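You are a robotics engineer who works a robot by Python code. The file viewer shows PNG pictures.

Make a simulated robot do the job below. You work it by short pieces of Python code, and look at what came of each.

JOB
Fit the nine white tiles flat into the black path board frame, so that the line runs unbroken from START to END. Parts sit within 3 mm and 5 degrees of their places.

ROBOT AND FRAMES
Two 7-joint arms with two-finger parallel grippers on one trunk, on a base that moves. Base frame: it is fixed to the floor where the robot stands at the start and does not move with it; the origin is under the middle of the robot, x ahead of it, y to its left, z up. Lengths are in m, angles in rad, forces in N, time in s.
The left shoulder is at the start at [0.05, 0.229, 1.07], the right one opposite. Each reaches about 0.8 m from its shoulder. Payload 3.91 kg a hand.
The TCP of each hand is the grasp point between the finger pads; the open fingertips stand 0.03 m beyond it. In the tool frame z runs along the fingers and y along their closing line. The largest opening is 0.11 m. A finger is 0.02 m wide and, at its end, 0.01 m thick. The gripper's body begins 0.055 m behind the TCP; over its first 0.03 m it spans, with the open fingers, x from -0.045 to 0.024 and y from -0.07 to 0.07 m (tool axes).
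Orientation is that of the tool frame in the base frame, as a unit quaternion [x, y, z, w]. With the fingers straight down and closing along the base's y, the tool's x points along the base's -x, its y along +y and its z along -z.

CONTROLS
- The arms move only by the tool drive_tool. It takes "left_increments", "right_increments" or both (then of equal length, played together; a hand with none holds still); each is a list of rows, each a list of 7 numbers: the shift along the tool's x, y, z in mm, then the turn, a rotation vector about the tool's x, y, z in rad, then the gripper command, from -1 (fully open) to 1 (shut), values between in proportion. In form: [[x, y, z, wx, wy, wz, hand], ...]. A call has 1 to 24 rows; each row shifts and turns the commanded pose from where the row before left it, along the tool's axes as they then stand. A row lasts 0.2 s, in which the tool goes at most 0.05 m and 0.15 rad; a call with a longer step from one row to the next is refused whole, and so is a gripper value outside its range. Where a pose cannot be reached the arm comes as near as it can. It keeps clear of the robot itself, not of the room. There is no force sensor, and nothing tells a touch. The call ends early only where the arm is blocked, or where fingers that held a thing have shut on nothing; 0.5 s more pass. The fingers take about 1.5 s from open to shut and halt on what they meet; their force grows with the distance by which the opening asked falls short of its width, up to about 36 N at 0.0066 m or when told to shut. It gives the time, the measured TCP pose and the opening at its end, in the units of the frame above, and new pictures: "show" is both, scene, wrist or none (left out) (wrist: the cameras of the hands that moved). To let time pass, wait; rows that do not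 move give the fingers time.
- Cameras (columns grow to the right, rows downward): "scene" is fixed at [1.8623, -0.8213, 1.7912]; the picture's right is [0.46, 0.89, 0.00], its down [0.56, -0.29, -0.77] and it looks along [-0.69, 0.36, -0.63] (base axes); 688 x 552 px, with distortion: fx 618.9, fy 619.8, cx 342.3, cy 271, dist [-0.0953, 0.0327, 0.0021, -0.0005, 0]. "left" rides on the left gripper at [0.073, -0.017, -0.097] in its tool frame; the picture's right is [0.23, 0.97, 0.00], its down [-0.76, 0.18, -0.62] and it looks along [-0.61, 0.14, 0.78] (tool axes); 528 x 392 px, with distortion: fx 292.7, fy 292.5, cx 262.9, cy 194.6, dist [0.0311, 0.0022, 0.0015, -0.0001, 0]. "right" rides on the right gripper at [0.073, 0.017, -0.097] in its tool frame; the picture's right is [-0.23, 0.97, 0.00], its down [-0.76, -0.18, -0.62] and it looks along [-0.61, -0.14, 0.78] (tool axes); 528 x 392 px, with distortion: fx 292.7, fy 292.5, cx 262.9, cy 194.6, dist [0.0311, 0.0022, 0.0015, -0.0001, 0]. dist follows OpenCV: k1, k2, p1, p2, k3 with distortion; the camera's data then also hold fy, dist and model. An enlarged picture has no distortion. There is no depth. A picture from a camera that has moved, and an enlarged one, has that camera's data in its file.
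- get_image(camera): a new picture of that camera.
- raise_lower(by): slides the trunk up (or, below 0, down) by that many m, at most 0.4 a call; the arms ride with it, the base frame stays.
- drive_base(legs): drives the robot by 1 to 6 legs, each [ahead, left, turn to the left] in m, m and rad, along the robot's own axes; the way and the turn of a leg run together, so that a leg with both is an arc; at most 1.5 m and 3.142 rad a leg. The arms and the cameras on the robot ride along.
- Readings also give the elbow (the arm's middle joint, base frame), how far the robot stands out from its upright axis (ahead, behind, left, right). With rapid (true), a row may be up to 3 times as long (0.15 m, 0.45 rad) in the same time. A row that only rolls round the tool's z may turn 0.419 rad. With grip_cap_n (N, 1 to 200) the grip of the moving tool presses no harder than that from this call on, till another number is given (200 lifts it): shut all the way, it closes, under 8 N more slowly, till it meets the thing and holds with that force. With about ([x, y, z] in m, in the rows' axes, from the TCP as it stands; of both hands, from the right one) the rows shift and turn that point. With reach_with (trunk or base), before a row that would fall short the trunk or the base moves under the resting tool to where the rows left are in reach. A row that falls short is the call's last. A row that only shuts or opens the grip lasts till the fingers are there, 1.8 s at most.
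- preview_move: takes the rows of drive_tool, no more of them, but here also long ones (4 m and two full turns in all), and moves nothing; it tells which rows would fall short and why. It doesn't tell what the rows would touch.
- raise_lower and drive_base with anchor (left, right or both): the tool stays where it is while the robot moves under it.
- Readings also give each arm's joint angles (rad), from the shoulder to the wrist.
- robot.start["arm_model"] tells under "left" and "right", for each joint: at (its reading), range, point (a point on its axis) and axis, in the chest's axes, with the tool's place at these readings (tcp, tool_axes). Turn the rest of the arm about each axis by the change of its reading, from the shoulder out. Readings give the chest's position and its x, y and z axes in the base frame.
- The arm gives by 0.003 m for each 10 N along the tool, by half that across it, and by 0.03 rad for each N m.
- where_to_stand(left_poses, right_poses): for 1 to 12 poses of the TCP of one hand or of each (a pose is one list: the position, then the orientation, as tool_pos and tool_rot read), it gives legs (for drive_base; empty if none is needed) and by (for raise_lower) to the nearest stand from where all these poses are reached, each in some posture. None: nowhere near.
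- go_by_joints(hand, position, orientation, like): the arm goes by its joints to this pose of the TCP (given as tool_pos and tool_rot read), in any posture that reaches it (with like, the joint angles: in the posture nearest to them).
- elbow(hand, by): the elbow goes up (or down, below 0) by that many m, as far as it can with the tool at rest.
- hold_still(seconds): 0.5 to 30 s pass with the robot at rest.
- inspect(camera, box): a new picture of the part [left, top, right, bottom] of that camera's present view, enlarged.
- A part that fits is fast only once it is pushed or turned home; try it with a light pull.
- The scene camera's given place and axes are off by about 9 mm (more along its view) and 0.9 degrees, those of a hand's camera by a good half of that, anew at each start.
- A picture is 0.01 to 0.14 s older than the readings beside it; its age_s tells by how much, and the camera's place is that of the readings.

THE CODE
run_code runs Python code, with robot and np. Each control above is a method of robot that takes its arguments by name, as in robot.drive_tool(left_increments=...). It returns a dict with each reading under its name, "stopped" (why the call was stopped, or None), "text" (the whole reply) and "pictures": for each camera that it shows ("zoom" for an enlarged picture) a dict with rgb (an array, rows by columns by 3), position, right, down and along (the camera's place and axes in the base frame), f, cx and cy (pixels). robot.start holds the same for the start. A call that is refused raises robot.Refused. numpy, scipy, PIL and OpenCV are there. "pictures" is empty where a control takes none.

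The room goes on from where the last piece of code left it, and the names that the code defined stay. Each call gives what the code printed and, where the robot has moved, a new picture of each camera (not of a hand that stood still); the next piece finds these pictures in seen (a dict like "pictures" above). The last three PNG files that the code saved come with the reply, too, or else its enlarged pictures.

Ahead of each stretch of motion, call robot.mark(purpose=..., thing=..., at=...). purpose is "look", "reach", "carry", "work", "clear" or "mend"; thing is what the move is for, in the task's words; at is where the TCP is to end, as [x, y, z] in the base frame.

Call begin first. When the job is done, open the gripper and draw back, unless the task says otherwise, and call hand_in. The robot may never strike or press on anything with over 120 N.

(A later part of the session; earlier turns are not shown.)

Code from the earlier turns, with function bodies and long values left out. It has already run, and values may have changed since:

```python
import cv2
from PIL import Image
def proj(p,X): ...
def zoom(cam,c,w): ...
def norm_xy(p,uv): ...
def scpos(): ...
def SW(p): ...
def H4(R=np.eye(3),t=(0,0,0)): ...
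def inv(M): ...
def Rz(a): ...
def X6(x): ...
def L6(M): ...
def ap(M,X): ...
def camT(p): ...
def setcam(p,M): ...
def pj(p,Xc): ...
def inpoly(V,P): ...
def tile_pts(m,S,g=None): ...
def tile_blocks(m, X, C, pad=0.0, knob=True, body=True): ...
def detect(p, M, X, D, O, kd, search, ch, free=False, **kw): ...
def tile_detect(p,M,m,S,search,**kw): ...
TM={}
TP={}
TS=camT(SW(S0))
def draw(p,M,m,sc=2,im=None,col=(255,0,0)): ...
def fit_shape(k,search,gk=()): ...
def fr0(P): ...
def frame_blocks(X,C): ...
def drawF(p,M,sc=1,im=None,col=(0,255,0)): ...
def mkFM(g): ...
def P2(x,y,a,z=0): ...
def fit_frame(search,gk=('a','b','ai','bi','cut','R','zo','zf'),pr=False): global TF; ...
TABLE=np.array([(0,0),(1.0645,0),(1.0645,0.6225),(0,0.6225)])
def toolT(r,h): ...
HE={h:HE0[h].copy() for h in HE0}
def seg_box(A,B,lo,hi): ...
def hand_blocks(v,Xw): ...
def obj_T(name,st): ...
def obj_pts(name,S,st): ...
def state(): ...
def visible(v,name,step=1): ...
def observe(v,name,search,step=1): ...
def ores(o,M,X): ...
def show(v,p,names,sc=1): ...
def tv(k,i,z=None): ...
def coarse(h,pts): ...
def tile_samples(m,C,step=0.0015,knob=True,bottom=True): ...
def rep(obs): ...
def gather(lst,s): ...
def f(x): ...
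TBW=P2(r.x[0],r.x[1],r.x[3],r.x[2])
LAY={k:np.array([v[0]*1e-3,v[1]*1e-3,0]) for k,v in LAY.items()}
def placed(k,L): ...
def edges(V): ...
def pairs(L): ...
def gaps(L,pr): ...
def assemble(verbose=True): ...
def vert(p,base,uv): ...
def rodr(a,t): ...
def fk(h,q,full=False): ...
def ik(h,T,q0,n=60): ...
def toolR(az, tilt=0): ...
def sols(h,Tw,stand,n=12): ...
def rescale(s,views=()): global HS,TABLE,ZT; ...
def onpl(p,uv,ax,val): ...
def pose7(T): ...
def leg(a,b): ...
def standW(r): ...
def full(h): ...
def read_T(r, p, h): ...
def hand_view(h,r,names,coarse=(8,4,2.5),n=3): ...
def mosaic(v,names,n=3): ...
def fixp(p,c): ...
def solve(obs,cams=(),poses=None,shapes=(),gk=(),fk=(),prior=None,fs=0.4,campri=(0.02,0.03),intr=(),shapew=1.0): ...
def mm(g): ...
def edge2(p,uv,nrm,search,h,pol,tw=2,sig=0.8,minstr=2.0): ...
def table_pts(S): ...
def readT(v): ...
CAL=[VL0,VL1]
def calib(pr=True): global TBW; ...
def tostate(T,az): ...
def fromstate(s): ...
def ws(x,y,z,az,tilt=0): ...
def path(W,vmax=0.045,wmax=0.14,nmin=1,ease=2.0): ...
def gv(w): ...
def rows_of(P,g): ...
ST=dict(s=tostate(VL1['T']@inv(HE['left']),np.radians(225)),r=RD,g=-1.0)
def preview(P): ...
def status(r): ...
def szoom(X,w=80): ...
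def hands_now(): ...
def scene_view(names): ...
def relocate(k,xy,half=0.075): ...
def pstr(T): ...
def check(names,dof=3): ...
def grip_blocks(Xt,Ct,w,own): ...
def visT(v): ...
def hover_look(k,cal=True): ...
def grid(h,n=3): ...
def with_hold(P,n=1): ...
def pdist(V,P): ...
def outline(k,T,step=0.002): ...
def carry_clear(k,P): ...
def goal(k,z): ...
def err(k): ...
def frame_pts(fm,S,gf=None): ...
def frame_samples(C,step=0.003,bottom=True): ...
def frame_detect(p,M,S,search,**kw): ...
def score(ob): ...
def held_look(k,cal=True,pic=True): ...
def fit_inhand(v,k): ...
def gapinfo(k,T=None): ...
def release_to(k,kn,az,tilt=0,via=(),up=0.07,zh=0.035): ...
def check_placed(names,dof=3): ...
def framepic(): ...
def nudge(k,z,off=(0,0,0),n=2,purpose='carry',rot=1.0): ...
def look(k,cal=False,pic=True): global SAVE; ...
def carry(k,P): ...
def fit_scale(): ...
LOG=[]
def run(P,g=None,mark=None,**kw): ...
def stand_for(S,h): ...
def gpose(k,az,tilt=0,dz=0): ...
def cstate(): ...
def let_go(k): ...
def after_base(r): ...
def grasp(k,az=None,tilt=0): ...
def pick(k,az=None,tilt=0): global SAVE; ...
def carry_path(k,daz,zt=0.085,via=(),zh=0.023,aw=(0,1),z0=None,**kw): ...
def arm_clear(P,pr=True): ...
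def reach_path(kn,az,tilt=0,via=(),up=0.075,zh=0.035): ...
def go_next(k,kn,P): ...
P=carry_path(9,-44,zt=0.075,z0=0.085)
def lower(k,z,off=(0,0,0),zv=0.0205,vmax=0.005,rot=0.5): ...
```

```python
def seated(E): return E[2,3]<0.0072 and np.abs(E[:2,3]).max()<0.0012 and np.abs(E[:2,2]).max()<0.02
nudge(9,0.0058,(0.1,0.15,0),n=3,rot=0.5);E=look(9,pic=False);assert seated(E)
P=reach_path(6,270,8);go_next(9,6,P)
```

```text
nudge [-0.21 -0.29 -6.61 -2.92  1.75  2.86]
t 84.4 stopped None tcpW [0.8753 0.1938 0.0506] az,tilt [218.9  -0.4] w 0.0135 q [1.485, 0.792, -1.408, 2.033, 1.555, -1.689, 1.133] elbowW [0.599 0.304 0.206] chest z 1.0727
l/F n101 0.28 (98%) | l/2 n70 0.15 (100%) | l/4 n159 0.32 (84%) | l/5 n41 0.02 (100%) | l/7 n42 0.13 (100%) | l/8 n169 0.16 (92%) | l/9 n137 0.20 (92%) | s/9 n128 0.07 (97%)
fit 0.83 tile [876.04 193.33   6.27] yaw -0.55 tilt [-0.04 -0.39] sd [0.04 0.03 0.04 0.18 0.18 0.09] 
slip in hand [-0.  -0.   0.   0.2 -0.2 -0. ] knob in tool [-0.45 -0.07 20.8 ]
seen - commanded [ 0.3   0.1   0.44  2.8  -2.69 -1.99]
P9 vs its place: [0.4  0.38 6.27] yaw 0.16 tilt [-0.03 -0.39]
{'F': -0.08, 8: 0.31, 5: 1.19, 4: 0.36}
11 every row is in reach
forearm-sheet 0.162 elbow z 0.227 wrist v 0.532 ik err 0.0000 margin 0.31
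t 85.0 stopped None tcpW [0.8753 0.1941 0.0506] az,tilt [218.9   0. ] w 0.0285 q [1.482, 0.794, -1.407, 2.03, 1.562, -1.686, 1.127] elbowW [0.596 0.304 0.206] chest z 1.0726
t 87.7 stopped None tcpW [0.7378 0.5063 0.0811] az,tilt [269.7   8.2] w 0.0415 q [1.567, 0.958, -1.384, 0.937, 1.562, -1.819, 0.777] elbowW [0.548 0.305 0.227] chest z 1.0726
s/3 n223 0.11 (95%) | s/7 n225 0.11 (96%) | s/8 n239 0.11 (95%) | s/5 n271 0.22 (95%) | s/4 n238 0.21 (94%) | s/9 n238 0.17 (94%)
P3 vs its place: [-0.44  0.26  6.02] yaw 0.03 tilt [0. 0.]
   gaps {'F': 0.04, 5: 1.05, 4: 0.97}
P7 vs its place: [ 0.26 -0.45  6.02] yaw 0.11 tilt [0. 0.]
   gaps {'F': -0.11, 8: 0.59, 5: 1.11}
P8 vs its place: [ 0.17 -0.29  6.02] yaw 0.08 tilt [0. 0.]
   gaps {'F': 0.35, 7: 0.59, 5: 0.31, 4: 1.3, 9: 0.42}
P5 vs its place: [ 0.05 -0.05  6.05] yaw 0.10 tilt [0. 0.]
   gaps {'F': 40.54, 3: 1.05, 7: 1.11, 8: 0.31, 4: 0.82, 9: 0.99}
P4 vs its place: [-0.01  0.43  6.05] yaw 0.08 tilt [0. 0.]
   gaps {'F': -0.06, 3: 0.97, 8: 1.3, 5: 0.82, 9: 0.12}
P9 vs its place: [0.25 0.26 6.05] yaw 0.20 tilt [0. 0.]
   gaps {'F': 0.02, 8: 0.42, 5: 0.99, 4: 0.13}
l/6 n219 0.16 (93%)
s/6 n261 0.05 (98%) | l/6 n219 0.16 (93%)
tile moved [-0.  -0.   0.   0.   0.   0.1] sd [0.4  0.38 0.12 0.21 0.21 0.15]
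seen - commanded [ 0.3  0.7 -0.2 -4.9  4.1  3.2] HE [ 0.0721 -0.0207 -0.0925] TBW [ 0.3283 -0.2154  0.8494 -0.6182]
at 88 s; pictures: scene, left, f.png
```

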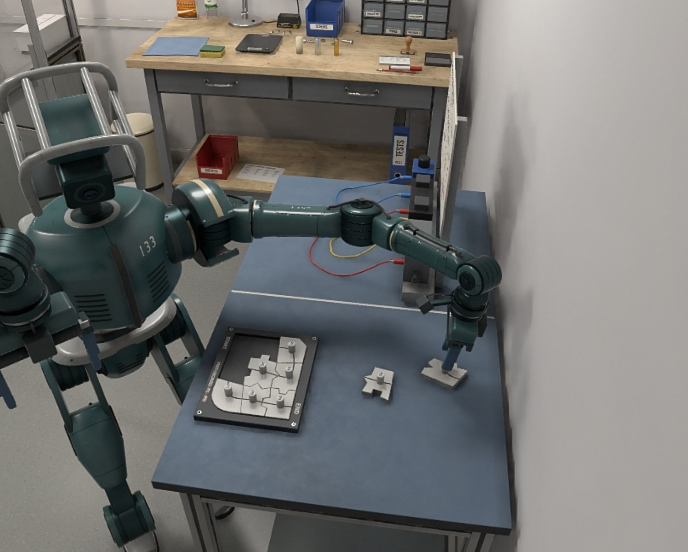

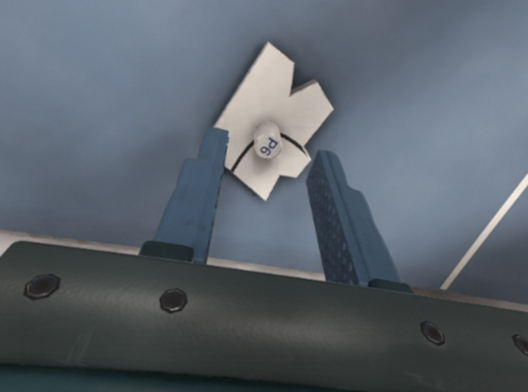

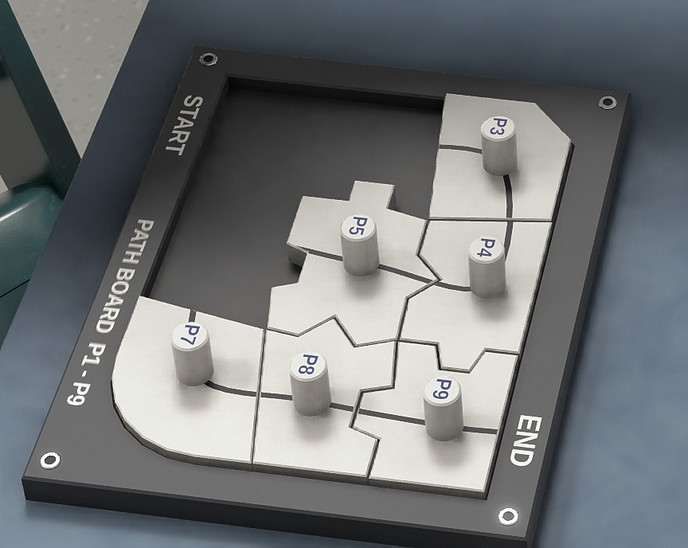

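```python
pick(6,270,8)
P=carry_path(6,-67,zt=0.09,z0=0.085);carry(6,P)
```

```text
t 88.7 stopped None tcpW [0.7373 0.5064 0.0468] az,tilt [270.2   7.5] w 0.0415 q [1.494, 0.977, -1.379, 0.97, 1.559, -1.744, 0.792] elbowW [0.544 0.303 0.214] chest z 1.0726
s/6 n240 0.06 (99%)
t 90.1 stopped None tcpW [0.737  0.5048 0.0461] az,tilt [270.4   7.6] w 0.0135 q [1.492, 0.977, -1.379, 0.974, 1.557, -1.745, 0.796] elbowW [0.544 0.303 0.214] chest z 1.0726
l/6 n146 0.12 (94%) | s/6 n236 0.05 (99%)
fit 0.87 tile [737.62 502.91  -0.05] yaw 67.06 tilt [-0. -0.] sd [0.17 0.6  0.68 0.17 0.19 0.15] 
slip in hand [ 0.1 -0.  -0.4 -2.4  3.9 -3.8] knob in tool [-0.64 -0.05 22.86]
seen - commanded [-0.36 -0.27  0.38  5.11 -4.6  -0.63]
rows 16 az 202.9 knob clearance (np.float64(0.0166), 5)
every row is in reach
t 93.6 stopped None tcpW [0.7986 0.085  0.0696] az,tilt [202.9   7.8] w 0.0135 q [1.574, 0.761, -1.435, 2.377, 1.805, -1.705, 1.257] elbowW [0.61  0.303 0.228] chest z 1.0727
l/F n177 0.13 (99%) | l/T n15 0.17 (100%) | l/3 n217 0.13 (93%) | l/4 n135 0.18 (93%) | l/5 n112 0.14 (89%) | l/7 n46 0.90 (58%) | l/8 n4 0.72 (100%) | l/6 n144 0.30 (80%) | s/6 n219 0.15 (89%)
fit 0.76 tile [797.16  83.36  23.62] yaw -0.26 tilt [0.06 0.31] sd [0.05 0.03 0.05 0.18 0.16 0.07] 
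slip in hand [-0.  -0.   0.2  0.7  0.7  0.8] knob in tool [-0.58 -0.06 22.69]
seen - commanded [-0.39  0.72  0.42  0.89  2.55  5.36]
P6 vs its place: [-0.45  0.42 23.62] yaw 0.09 tilt [0.06 0.31]
{'F': 0.89, 7: 1.3, 8: 1.2, 5: -0.16}
at 94 s; pictures: scene, left, a.png
```

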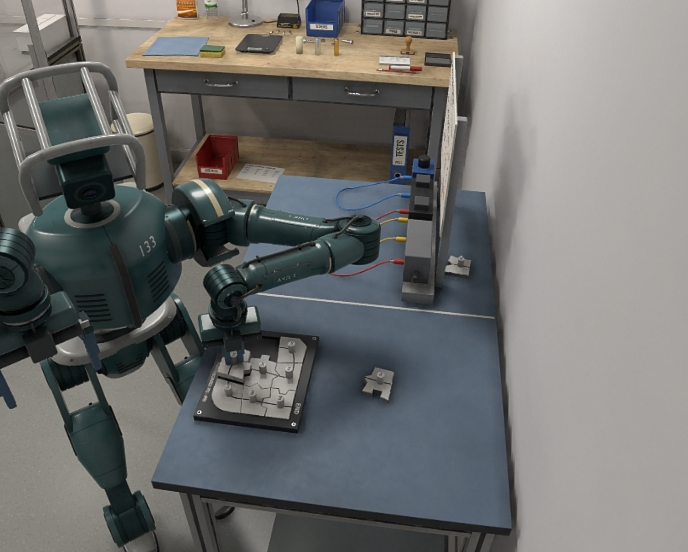

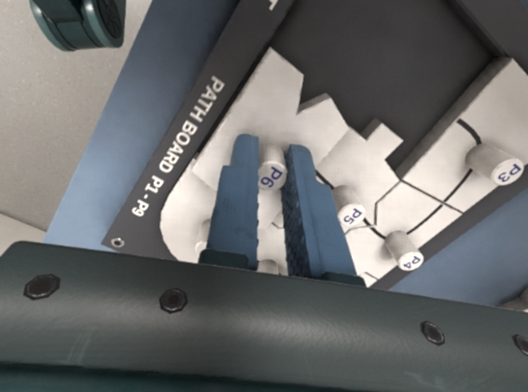

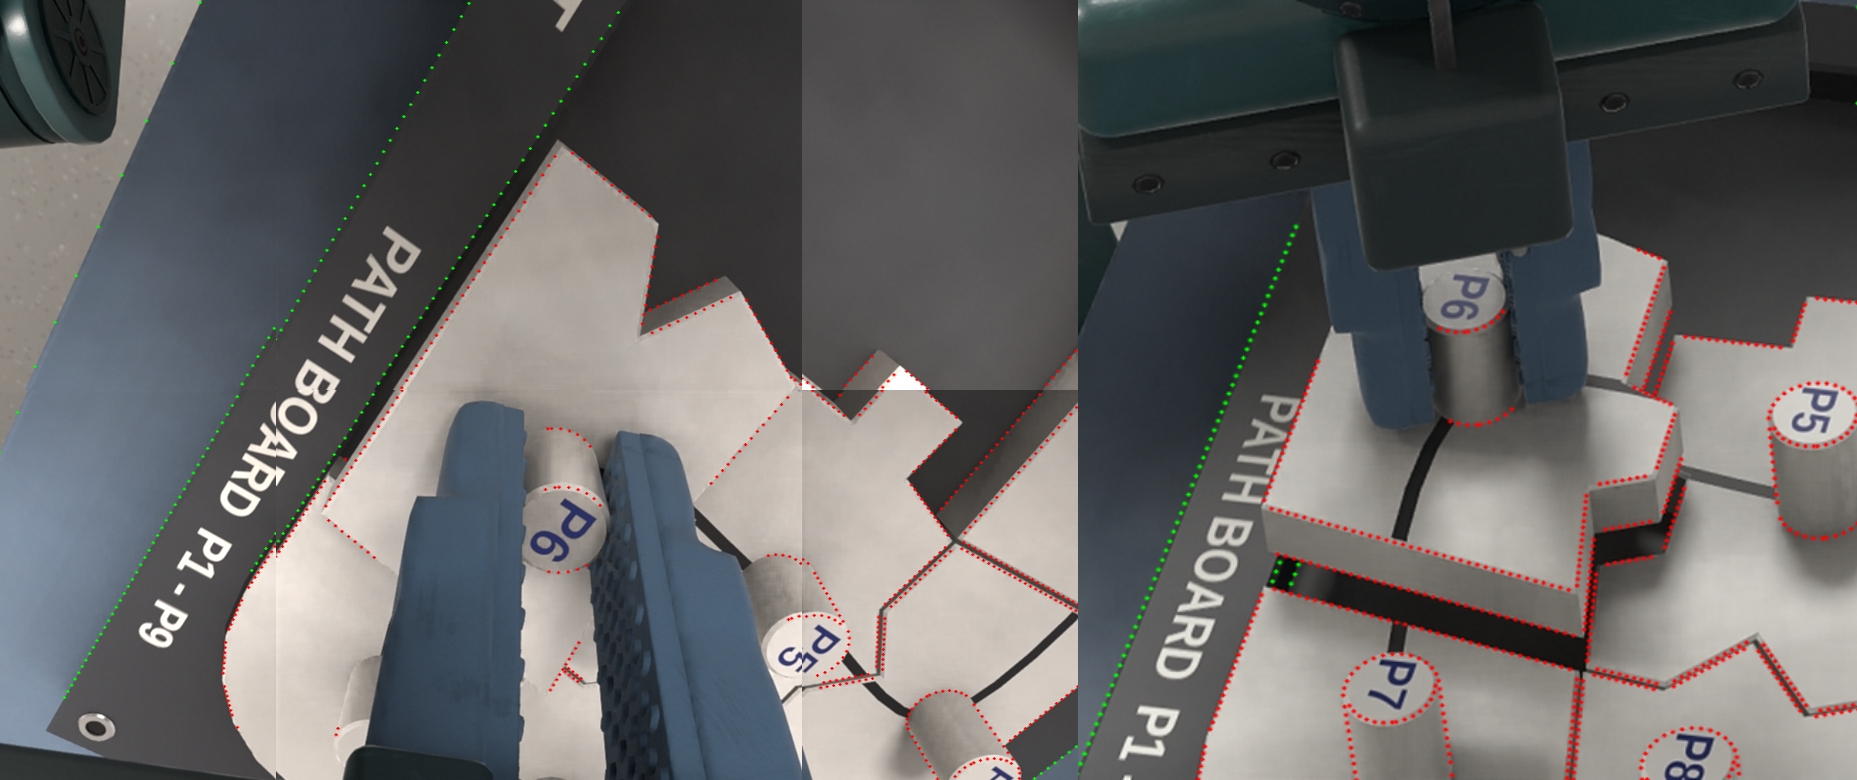

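```python
lower(6,0.012,(0.1,0,0));E=look(6,pic=False);assert E[2,3]<0.0135 and np.abs(E[:2,2]).max()<0.02
nudge(6,0.0059,(0.55,-0.1,0),n=3,rot=0.5);E=look(6)
```

```text
t 95.0 stopped None tcpW [0.7998 0.0842 0.0586] az,tilt [203.1   7.8] w 0.0135 q [1.552, 0.752, -1.459, 2.381, 1.759, -1.695, 1.264] elbowW [0.612 0.305 0.222] chest z 1.0727
l/F n158 0.15 (100%) | l/T n14 0.14 (100%) | l/3 n184 0.15 (95%) | l/4 n111 0.22 (98%) | l/5 n120 0.24 (91%) | l/7 n36 0.80 (72%) | l/8 n7 0.50 (100%) | l/6 n147 0.28 (82%) | s/6 n140 0.16 (89%)
fit 0.75 tile [798.29  83.09  11.39] yaw -0.26 tilt [ 0.18 -0.18] sd [0.05 0.03 0.05 0.2  0.17 0.08] 
slip in hand [ 0.   0.  -0.3 -0.7  2.4  0.3] knob in tool [-0.67 -0.04 22.91]
seen - commanded [ 0.59 -0.19 -0.35  1.2  -2.3  -6.17]
P6 vs its place: [ 0.68  0.15 11.39] yaw 0.09 tilt [ 0.18 -0.18]
{'F': 0.62, 7: 0.13, 8: 0.1, 5: 0.27}
nudge [-0.2  -0.18 -5.49 -1.51 -0.83  2.07]
t 96.0 stopped None tcpW [0.7991 0.083  0.0517] az,tilt [202.4   7.8] w 0.0135 q [1.539, 0.752, -1.47, 2.382, 1.74, -1.689, 1.255] elbowW [0.612 0.303 0.217] chest z 1.0727
l/F n145 0.25 (100%) | l/T n13 0.29 (84%) | l/3 n176 0.18 (93%) | l/4 n103 0.26 (98%) | l/5 n144 0.46 (86%) | l/7 n41 0.68 (68%) | l/8 n8 0.27 (100%) | l/6 n147 0.20 (91%) | s/6 n137 0.17 (91%)
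fit 0.87 tile [798.16  83.11   6.31] yaw -0.77 tilt [ 0.1  -0.26] sd [0.04 0.03 0.05 0.19 0.16 0.07] 
slip in hand [ 0.  -0.   0.1  1.1 -1.2  0.6] knob in tool [-0.65 -0.08 22.84]
seen - commanded [ 0.05  0.18  0.34 -7.98  0.71 -2.17]
P6 vs its place: [0.55 0.17 6.31] yaw -0.42 tilt [ 0.11 -0.26]
{'F': 0.44, 7: -0.03, 8: 0.42, 5: -0.05}
at 96 s; pictures: scene, left, a.png
```

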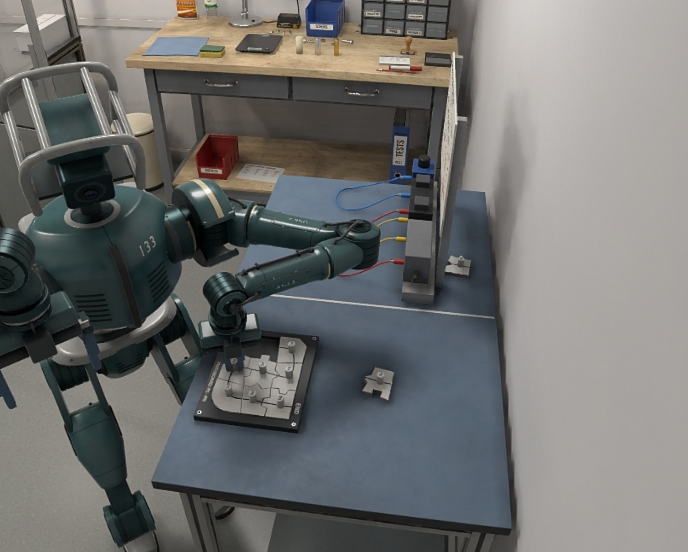

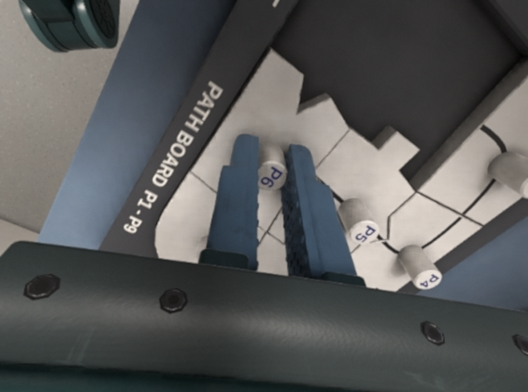

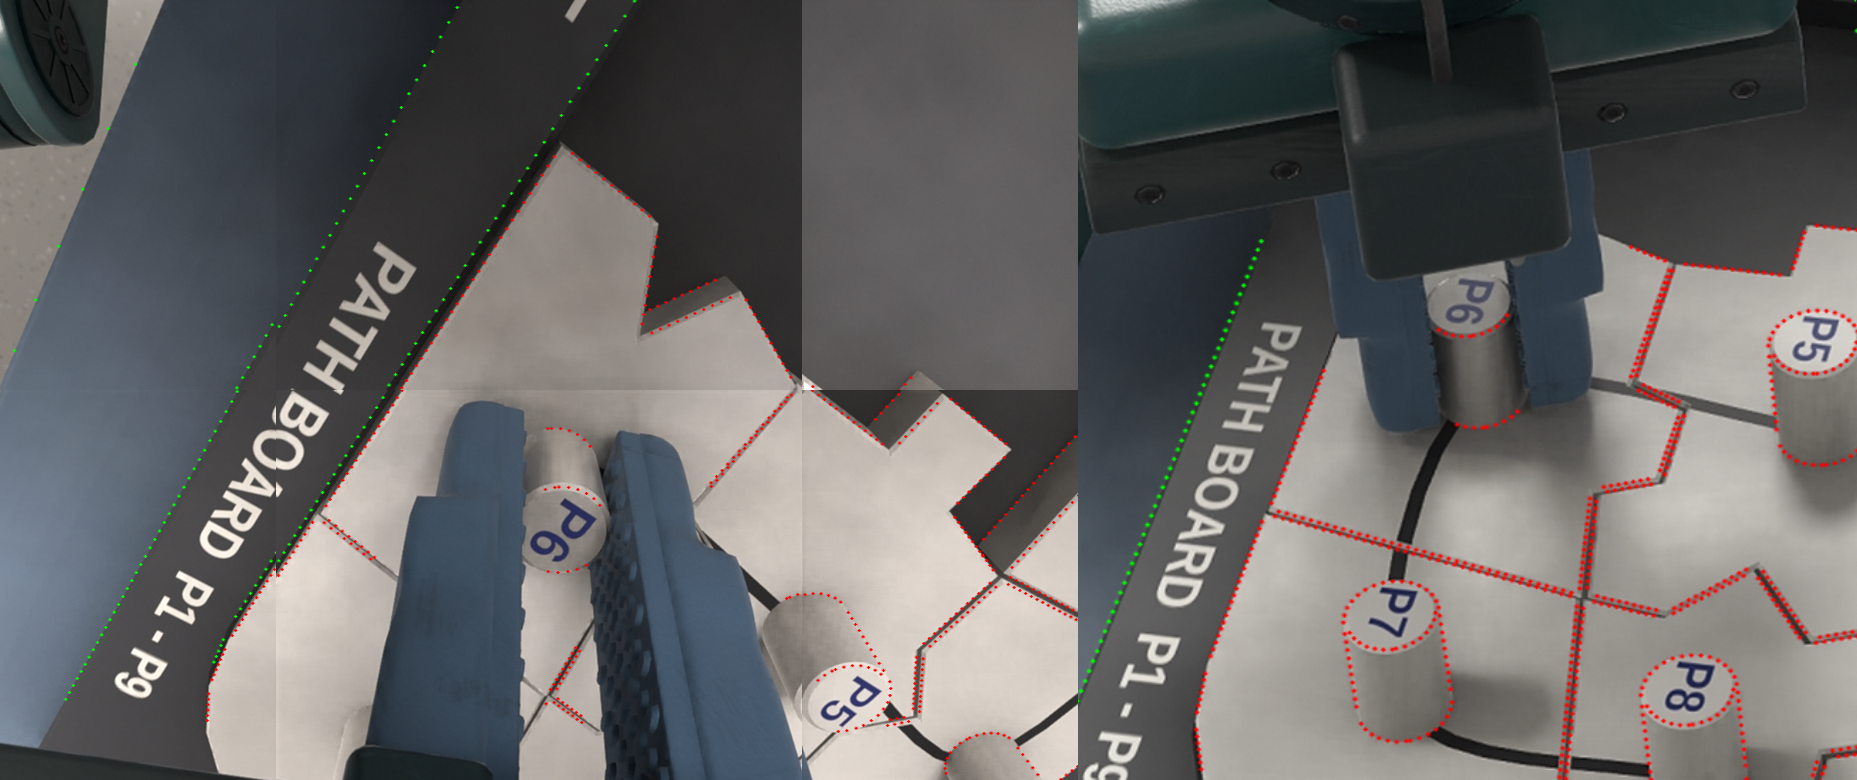

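```python
assert seated(E)
sp=goal(2,0.006)@inv(TP[2])@fromstate(gpose(2,213,15));o=arm_clear([ST['s'],tostate(sp,ST['s'][3]),tostate(sp,ST['s'][3])]);print(o)
assert o[-1,3]<1e-3 and o[-1,4]>0.05
P=reach_path(2,213,15,up=0.08);go_next(6,2,P)
```

```text
forearm-sheet 0.180 elbow z 0.242 wrist v 0.173 ik err 0.0000 margin 0.12
[[0.2138 0.244  0.0928 0.     0.1328]
 [0.1798 0.2415 0.1726 0.     0.1181]
 [0.1802 0.2467 0.1726 0.     0.1181]]
11 every row is in reach
forearm-sheet 0.190 elbow z 0.243 wrist v 0.405 ik err 0.0000 margin 0.13
t 96.6 stopped None tcpW [0.799  0.0829 0.0516] az,tilt [202.4   7.8] w 0.0288 q [1.539, 0.752, -1.47, 2.382, 1.74, -1.689, 1.253] elbowW [0.612 0.303 0.217] chest z 1.0727
t 99.3 stopped None tcpW [0.7891 0.379  0.0815] az,tilt [212.8  15.1] w 0.0419 q [1.724, 0.951, -1.663, 1.45, 1.735, -1.866, 0.304] elbowW [0.549 0.303 0.251] chest z 1.0722
s/3 n223 0.12 (95%) | s/7 n224 0.16 (96%) | s/8 n239 0.13 (95%) | s/5 n266 0.24 (94%) | s/4 n237 0.20 (95%) | s/9 n238 0.17 (94%) | s/6 n248 0.24 (94%)
P3 vs its place: [-0.44  0.26  6.02] yaw 0.03 tilt [0. 0.]
   gaps {'F': 0.04, 5: 1.16, 4: 0.98}
P7 vs its place: [ 0.29 -0.45  6.02] yaw 0.15 tilt [0. 0.]
   gaps {'F': -0.13, 8: 0.56, 5: 1.22, 6: -0.04}
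P8 vs its place: [ 0.18 -0.29  6.02] yaw 0.09 tilt [0. 0.]
   gaps {'F': 0.33, 7: 0.56, 5: -0.08, 4: 1.31, 9: 0.43, 6: 0.5}
P5 vs its place: [0.26 0.05 6.05] yaw 0.36 tilt [0. 0.]
   gaps {'F': 40.42, 3: 1.16, 7: 1.22, 8: -0.09, 4: 0.68, 9: 0.74, 6: 0.19}
P4 vs its place: [-0.01  0.44  6.05] yaw 0.09 tilt [0. 0.]
   gaps {'F': -0.07, 3: 0.98, 8: 1.31, 5: 0.68, 9: 0.12}
P9 vs its place: [0.25 0.26 6.05] yaw 0.20 tilt [0. 0.]
   gaps {'F': 0.02, 8: 0.43, 5: 0.74, 4: 0.12}
P6 vs its place: [ 0.63 -0.02  6.05] yaw -0.27 tilt [0. 0.]
   gaps {'F': 0.32, 7: -0.03, 8: 0.5, 5: 0.18}
l/F n8 0.41 (100%) | l/2 n207 0.35 (75%)
s/2 n264 0.09 (92%) | l/2 n209 0.35 (75%)
tile moved [0. 0. 0. 0. 0. 0.] sd [0.26 0.45 0.17 0.26 0.14 0.15]
seen - commanded [ 2.9  2.1 -1.2 -1.1 20.9  5.2] HE [ 0.072  -0.0207 -0.0926] TBW [ 0.3283 -0.2153  0.8495 -0.6183]
at 99 s; pictures: scene, left, f.png
```

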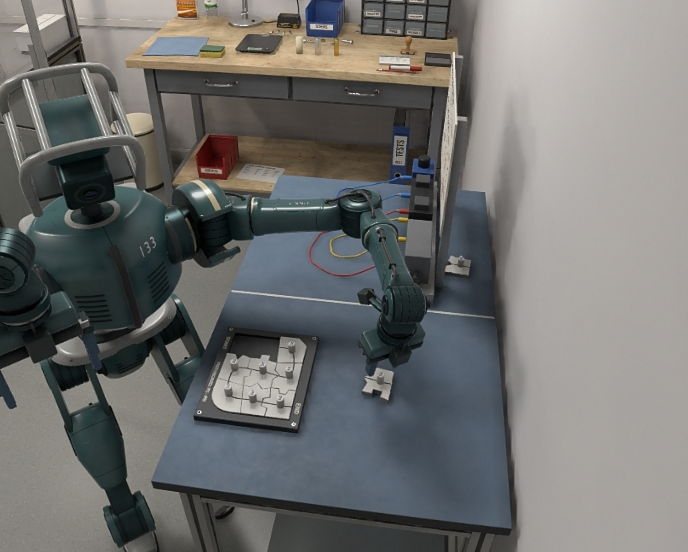

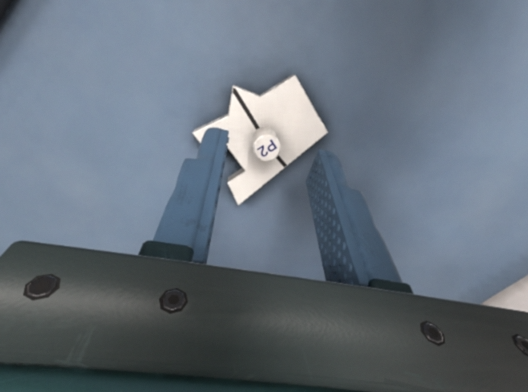

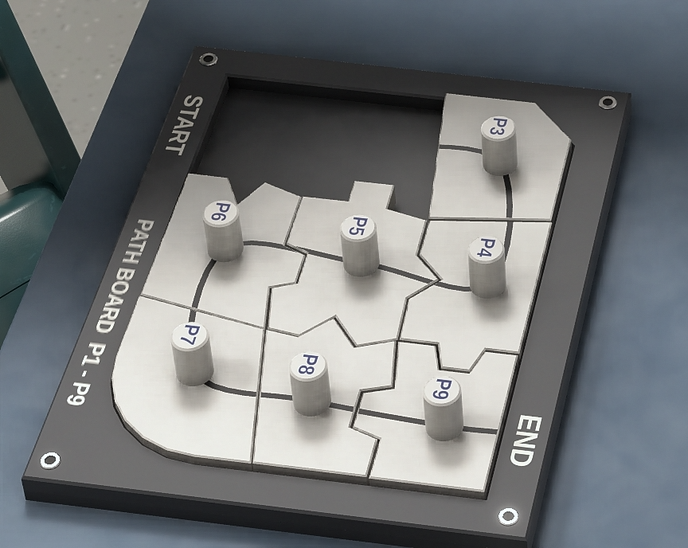

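```python
v=CAL.pop();calib(False);Tr_=inv(TBW)@readT(v);v['T'][:]=Tr_@HE['left'];vs=scene_view([2]);V2=TM[2]['V'].copy()
for s in(8,5,4,3):
    ob=gather([(v,[2,'F']),(vs,[2])],s);solve(ob,[v],{},[2] if s<8 else [],prior=lambda st:L6(inv(Tr_)@st['C'][id(v)]@inv(HE['left']))/np.repeat([0.001,0.0005],3))
rep(ob);print(((TM[2]['V']-V2)*1e3).round(2).tolist());print((L6(inv(Tr_)@visT(v))*1e3).round(1))
for o in ob:
    if o['name']==2:
        S=o['S'];print([(int(kd),int(e),round(float(np.median(o['r'][(S[:,0]==kd)&((S[:,1]==e)|(kd>3))])),1)) for kd,e in sorted(set((a,b if a<4 else 0) for a,b in S[:,:2].tolist()))])
ST['s']=tostate(visT(v),ST['s'][3])
Image.fromarray(mosaic(v,[2])[:,450:1100]).resize((1300,1560),Image.BICUBIC).crop((0,300,1300,1400)).save('a.png')
```

```text
l/2 n215 0.10 (95%) | l/F n8 0.05 (100%) | s/2 n266 0.09 (95%)
[[0.03, 0.69], [0.04, 0.11], [0.07, 0.06], [0.02, 0.03], [0.06, 0.06], [-0.02, 0.01], [-0.0, -0.01], [0.02, 0.01], [0.0, 0.05], [0.01, 0.01], [0.18, 0.69]]
[-0.3 -0.2 -0.6  0.   0.1  0.1]
[(0, 8, 0.1), (2, 0, -0.0), (2, 1, -0.0), (2, 2, 0.1), (2, 3, -0.0), (2, 4, 0.2), (2, 5, -0.0), (2, 7, -0.2), (2, 9, -0.2), (2, 10, 0.0), (3, 8, 0.0), (4, 0, -0.4), (6, 0, 2.4), (7, 0, -0.3), (8, 0, -0.2)]
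[(0, 3, 0.0), (0, 5, 0.1), (0, 6, 0.0), (0, 7, 0.2), (0, 9, 0.2), (2, 0, 0.0), (2, 2, -0.3), (2, 4, -0.1), (2, 8, -0.1), (2, 10, -0.0), (3, 3, 0.0), (3, 5, -0.1), (3, 6, -0.0), (3, 7, 0.0), (3, 9, 0.0), (4, 0, -0.3), (6, 0, -0.0), (7, 0, 0.0), (8, 0, 0.1)]
at 99 s; pictures: a.png
```

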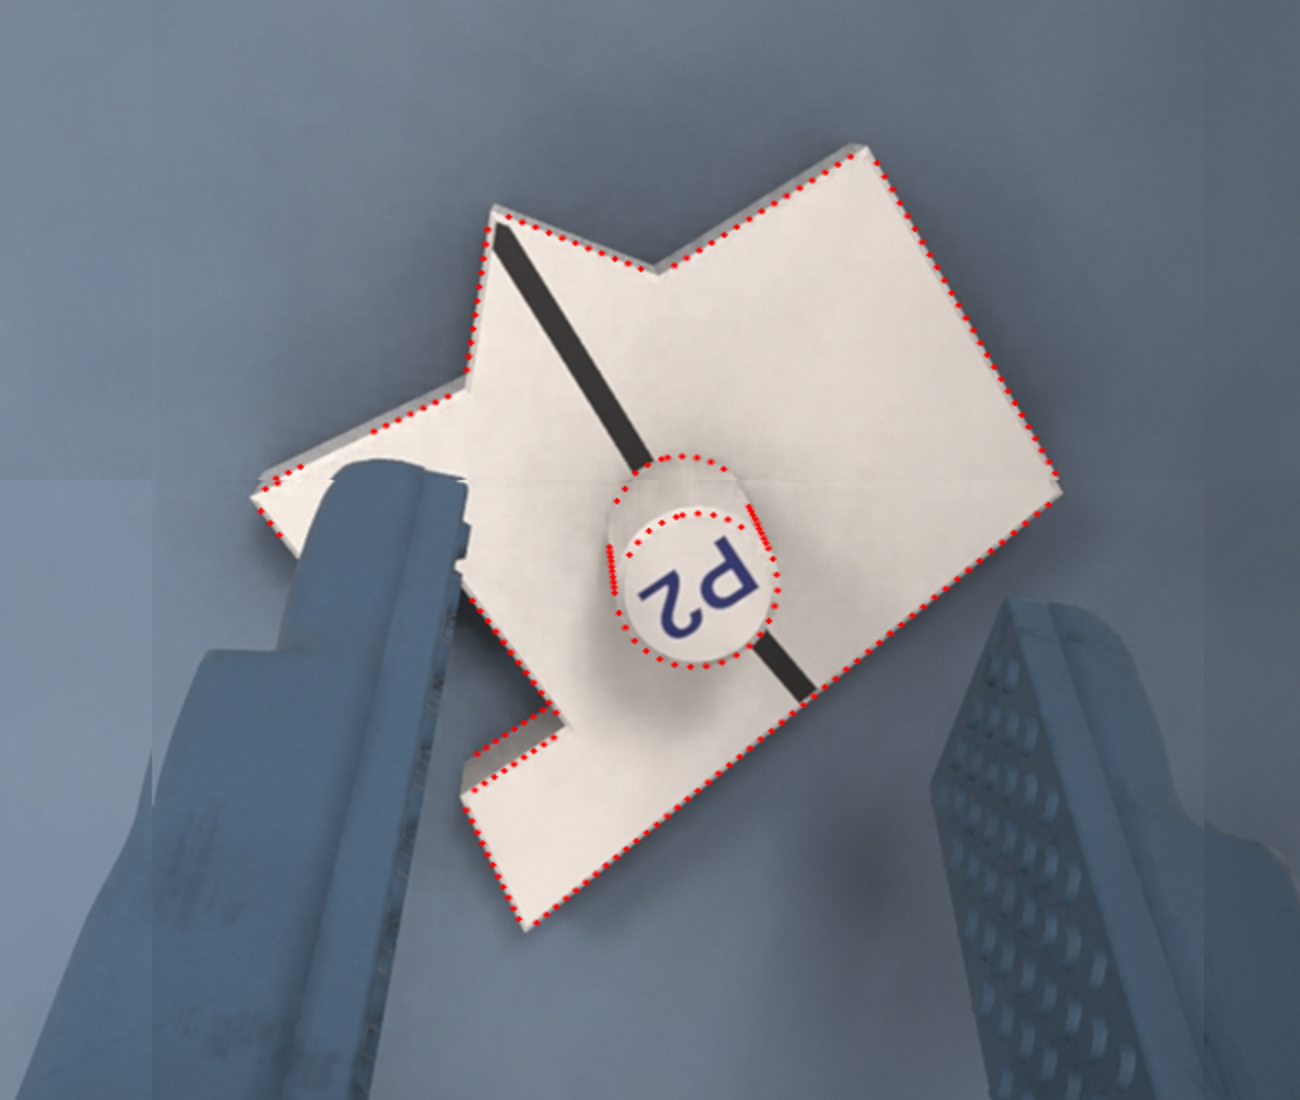

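```python
assemble(False);print({k:(LAY[k]*[1e3,1e3,57.3]).round(2).tolist() for k in(1,2,3)})
pick(2,213,15)
P=carry_path(2,11,zt=0.09,z0=0.075);carry(2,P)
```

```text
gap frame, tile [0.4502 0.5138] res 0.02326916392006309
{1: [-72.03, -55.97, 0.15], 2: [-69.98, 0.05, -0.14], 3: [-65.96, 51.98, 0.88]}
t 100.5 stopped None tcpW [0.788  0.3772 0.0454] az,tilt [213.2  15.1] w 0.0419 q [1.655, 0.965, -1.672, 1.475, 1.703, -1.794, 0.314] elbowW [0.543 0.304 0.236] chest z 1.0722
s/2 n167 0.10 (82%)
t 101.9 stopped None tcpW [0.7879 0.3772 0.0454] az,tilt [213.2  15.1] w 0.0136 q [1.655, 0.967, -1.672, 1.477, 1.702, -1.792, 0.314] elbowW [0.543 0.304 0.236] chest z 1.0722
l/2 n153 0.09 (96%) | s/2 n161 0.06 (85%)
fit 0.92 tile [785.32 374.82   1.39] yaw -11.04 tilt [-0.11 -0.07] sd [0.93 0.25 1.12 0.3  0.3  0.2 ] 
slip in hand [ 1.   0.9  0.7  1.6 -2.8 -5.4] knob in tool [-1.84 -0.04 22.36]
seen - commanded [ 0.54 -1.17  0.69  2.57  0.8  -0.75]
rows 11 az 224.1 knob clearance (np.float64(0.0207), 3)
every row is in reach
t 104.6 stopped None tcpW [0.732  0.1381 0.0683] az,tilt [224.1  15. ] w 0.0136 q [1.763, 1.134, -1.653, 2.395, 1.943, -1.656, 1.257] elbowW [0.494 0.293 0.248] chest z 1.0722
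l/F n152 0.15 (100%) | l/3 n43 0.54 (100%) | l/4 n6 0.11 (100%) | l/5 n114 0.36 (89%) | l/6 n265 0.36 (91%) | l/7 n71 0.45 (78%) | l/8 n15 0.67 (100%) | l/2 n147 0.16 (92%) | s/2 n218 0.09 (99%)
fit 0.83 tile [730.63 135.33  23.42] yaw -0.17 tilt [-0.04 -0.  ] sd [0.04 0.03 0.07 0.18 0.2  0.07] 
slip in hand [-0.  -0.  -0.  -2.1  3.8  0.3] knob in tool [-1.93 -0.06 22.36]
seen - commanded [ 0.85  0.31  0.38 -1.07 -4.69  1.54]
P2 vs its place: [ 1.05  0.42 23.42] yaw -0.05 tilt [-0.04 -0.  ]
{'F': 1.46, 3: 0.14, 5: -0.34, 4: 0.6, 6: 0.71}
at 105 s; pictures: scene, left, a.png
```

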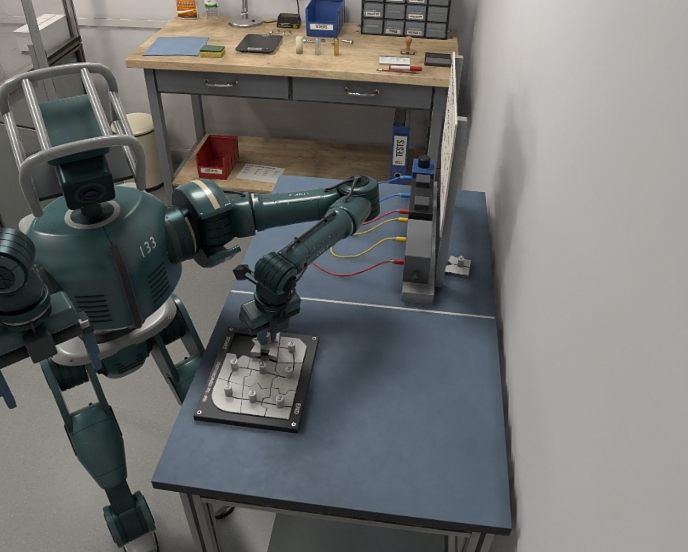

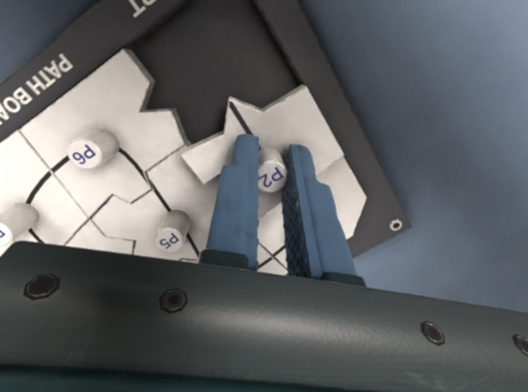

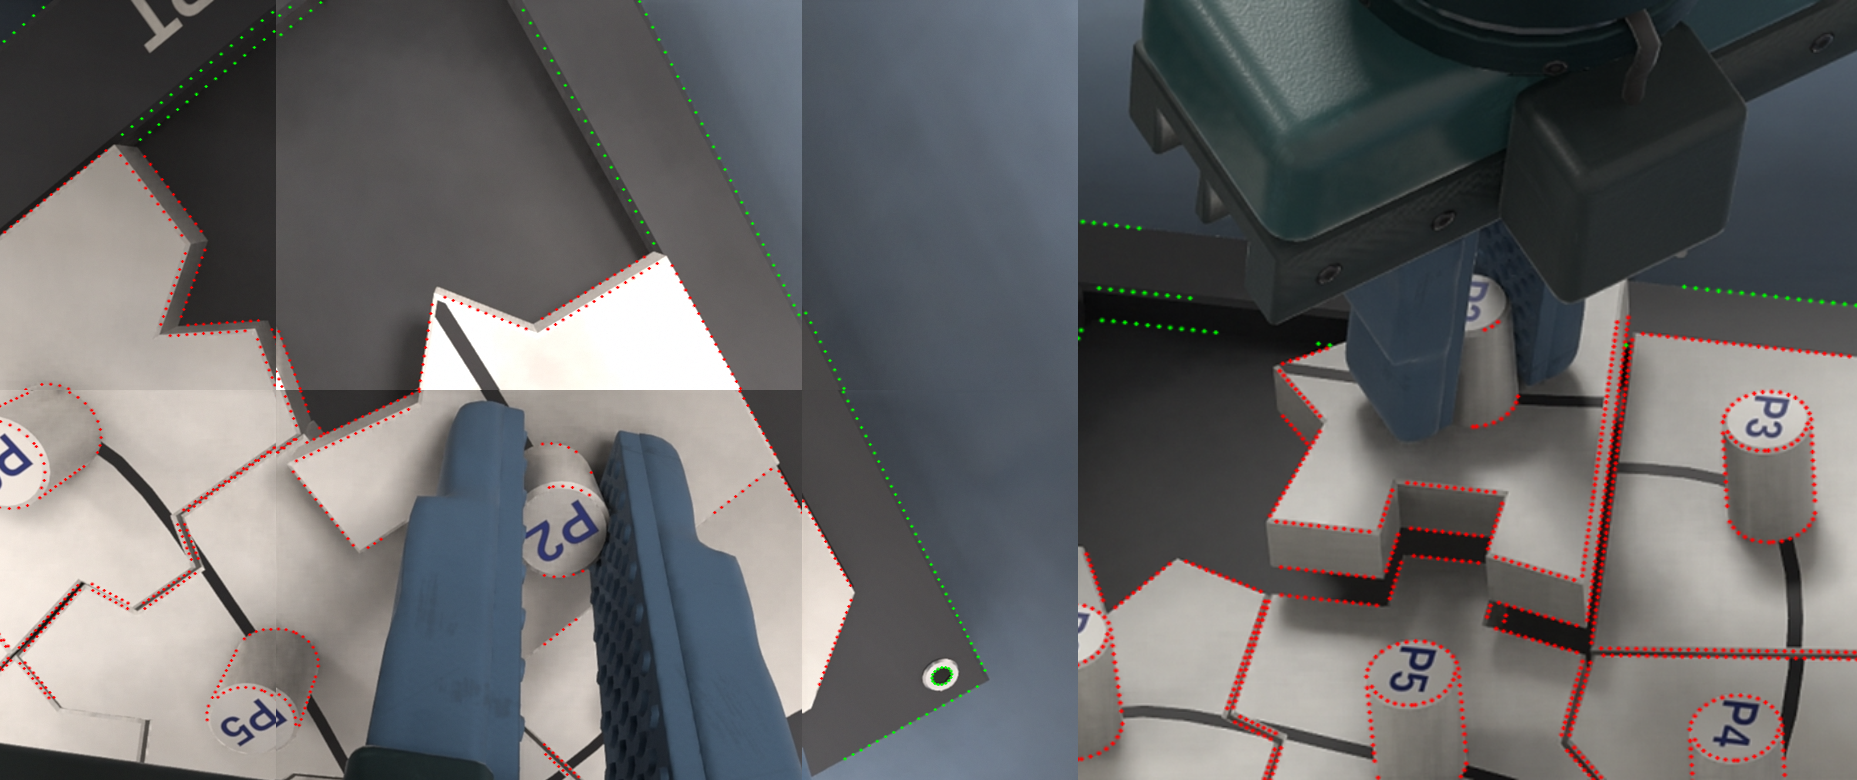

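```python
lower(2,0.012,(0.25,-0.05,0));E=look(2,pic=False);assert E[2,3]<0.0135 and np.abs(E[:2,2]).max()<0.02
nudge(2,0.0059,(0.15,0.4,0),n=3,rot=0.5);E=look(2)
```

```text
t 105.9 stopped None tcpW [0.7318 0.1384 0.0584] az,tilt [224.1  15. ] w 0.0136 q [1.737, 1.138, -1.669, 2.402, 1.904, -1.639, 1.253] elbowW [0.488 0.294 0.243] chest z 1.0722
l/F n139 0.16 (100%) | l/3 n40 0.64 (100%) | l/5 n86 0.39 (95%) | l/6 n273 0.32 (91%) | l/7 n48 0.47 (79%) | l/2 n150 0.16 (88%) | s/2 n133 0.09 (97%)
fit 0.77 tile [729.73 135.29  12.64] yaw -0.23 tilt [-0.08 -0.09] sd [0.04 0.03 0.07 0.19 0.22 0.07] 
slip in hand [ 0.   0.   0.1  1.  -0.5 -0.3] knob in tool [-1.9  -0.07 22.2 ]
seen - commanded [-0.13  0.37  0.57 -1.7  -0.73 -0.1 ]
P2 vs its place: [ 0.15  0.37 12.64] yaw -0.12 tilt [-0.08 -0.09]
{'F': 0.54, 3: 0.05, 5: 0.04, 4: 0.78, 6: 1.28}
nudge [ 0.02  0.08 -6.74  2.01  1.05  0.12]
t 106.8 stopped None tcpW [0.7304 0.1377 0.0517] az,tilt [224.1  15. ] w 0.0136 q [1.719, 1.141, -1.679, 2.403, 1.881, -1.627, 1.25] elbowW [0.488 0.289 0.242] chest z 1.0723
l/F n134 0.19 (100%) | l/3 n55 0.62 (90%) | l/5 n86 0.42 (96%) | l/6 n267 0.34 (91%) | l/7 n31 0.38 (83%) | l/2 n154 0.11 (96%) | s/2 n144 0.16 (96%)
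fit 0.92 tile [729.09 135.14   6.06] yaw -0.20 tilt [-0.2  -0.03] sd [0.03 0.03 0.06 0.2  0.21 0.07] 
slip in hand [ 0.  -0.   0.  -0.4 -2.6 -0.1] knob in tool [-1.86 -0.03 22.17]
seen - commanded [-0.65 -0.18  0.13 -1.31 -0.18  0.11]
P2 vs its place: [-0.48  0.22  6.06] yaw -0.08 tilt [-0.2  -0.03]
{'F': -0.08, 3: 0.14, 5: 0.17, 4: 1.29, 6: 1.81}
at 107 s; pictures: scene, left, a.png
```

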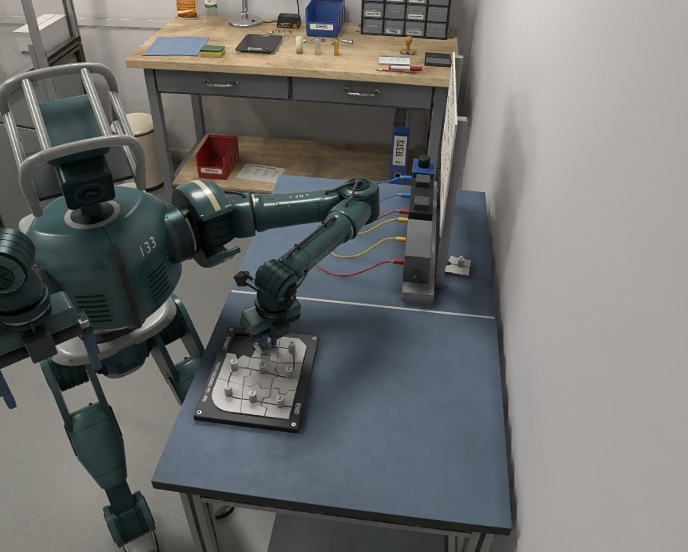

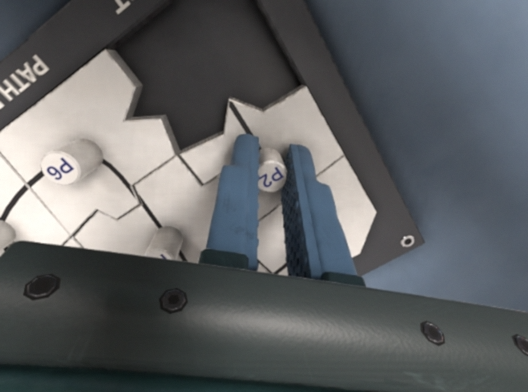

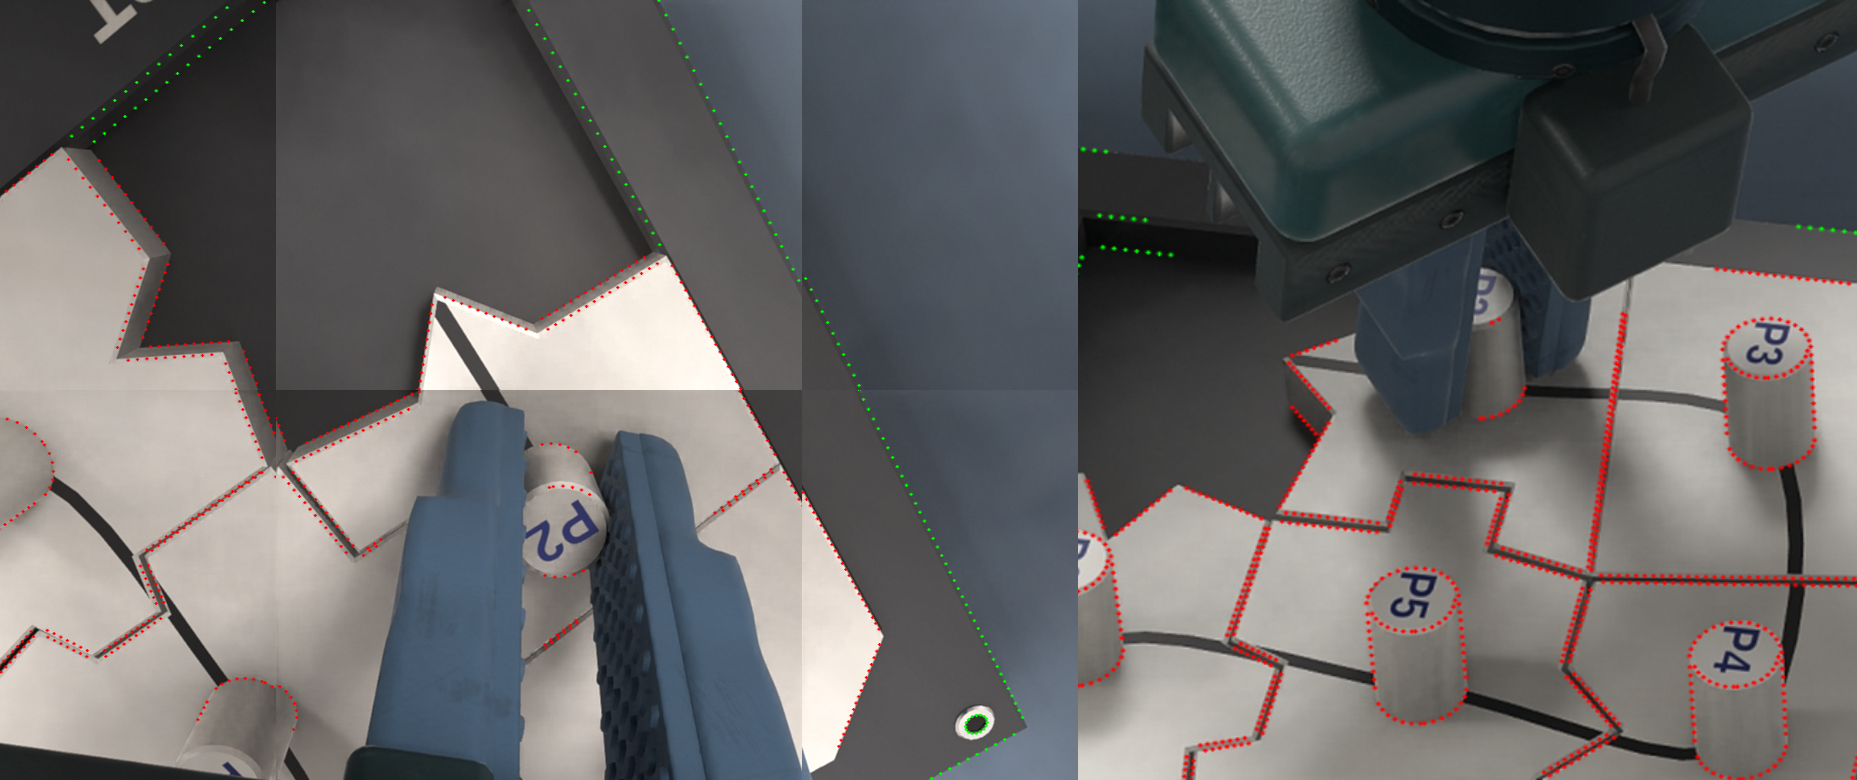

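```python
Za=szoom([0.45,0.51,0.04],90);Zb=szoom([0.46,0.49,0.40],60)
BOX=dict(post=((0.4373,0.4775,0),(0.4573,0.4975,0.429)),sheet=((0.058,0.4725,0.13),(0.4775,0.4775,0.429)),rail=((0.02,0.404,0),(0.524,0.4755,0.03)),box=((0.33,0.403,0.03),(0.475,0.461,0.105)),rod=((0.47,0.425,0.055),(0.52,0.44,0.075)))
def drawbox(im,p,lo,hi,sc,col=(255,0,0)):
    import itertools
    C=np.array(list(itertools.product(*zip(lo,hi))))
    for i in range(8):
        for j in range(i):
            if bin(i^j).count('1')==1:
                X=C[i]+np.linspace(0,1,40)[:,None]*(C[j]-C[i]);X=X[(X-p['position'])@p['along']>0.02]
                if len(X)>1: cv2.polylines(im,[(np.clip((proj(p,X)+.5)*sc-.5,-2e4,2e4)*8).astype(np.int32)],False,col,1,cv2.LINE_AA,3)
ims=[]
for z in(Za,Zb):
    im=cv2.resize(z['rgb'],None,fx=1.5,fy=1.5,interpolation=cv2.INTER_CUBIC)
    for k,(lo,hi) in BOX.items(): drawbox(im,setcam(z,TS),lo,hi,1.5)
    ims.append(im[:800])
Image.fromarray(np.hstack([ims[0],ims[1][:,250:750]])).save('a.png')
check([1]);print(TABLE)
Zf=robot.inspect(camera='scene',box=[90,120,170,184])['pictures']['zoom'];Zr=zoom('right',(330,175),150)
Image.fromarray(np.hstack([Zf['rgb'][:540],cv2.resize(Zr['rgb'],None,fx=1.5,fy=1.5)[:540]])).save('b.png')
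```

```text
s/1 n265 0.10 (97%)
1 [382.29 538.96   0.  ] yaw 173.03 tilt [0. 0.] moved [-0.  0. -0.]
[[0.     0.    ]
 [1.0592 0.    ]
 [1.0592 0.6194]
 [0.     0.6194]]
at 107 s; pictures: a.png, b.png
```

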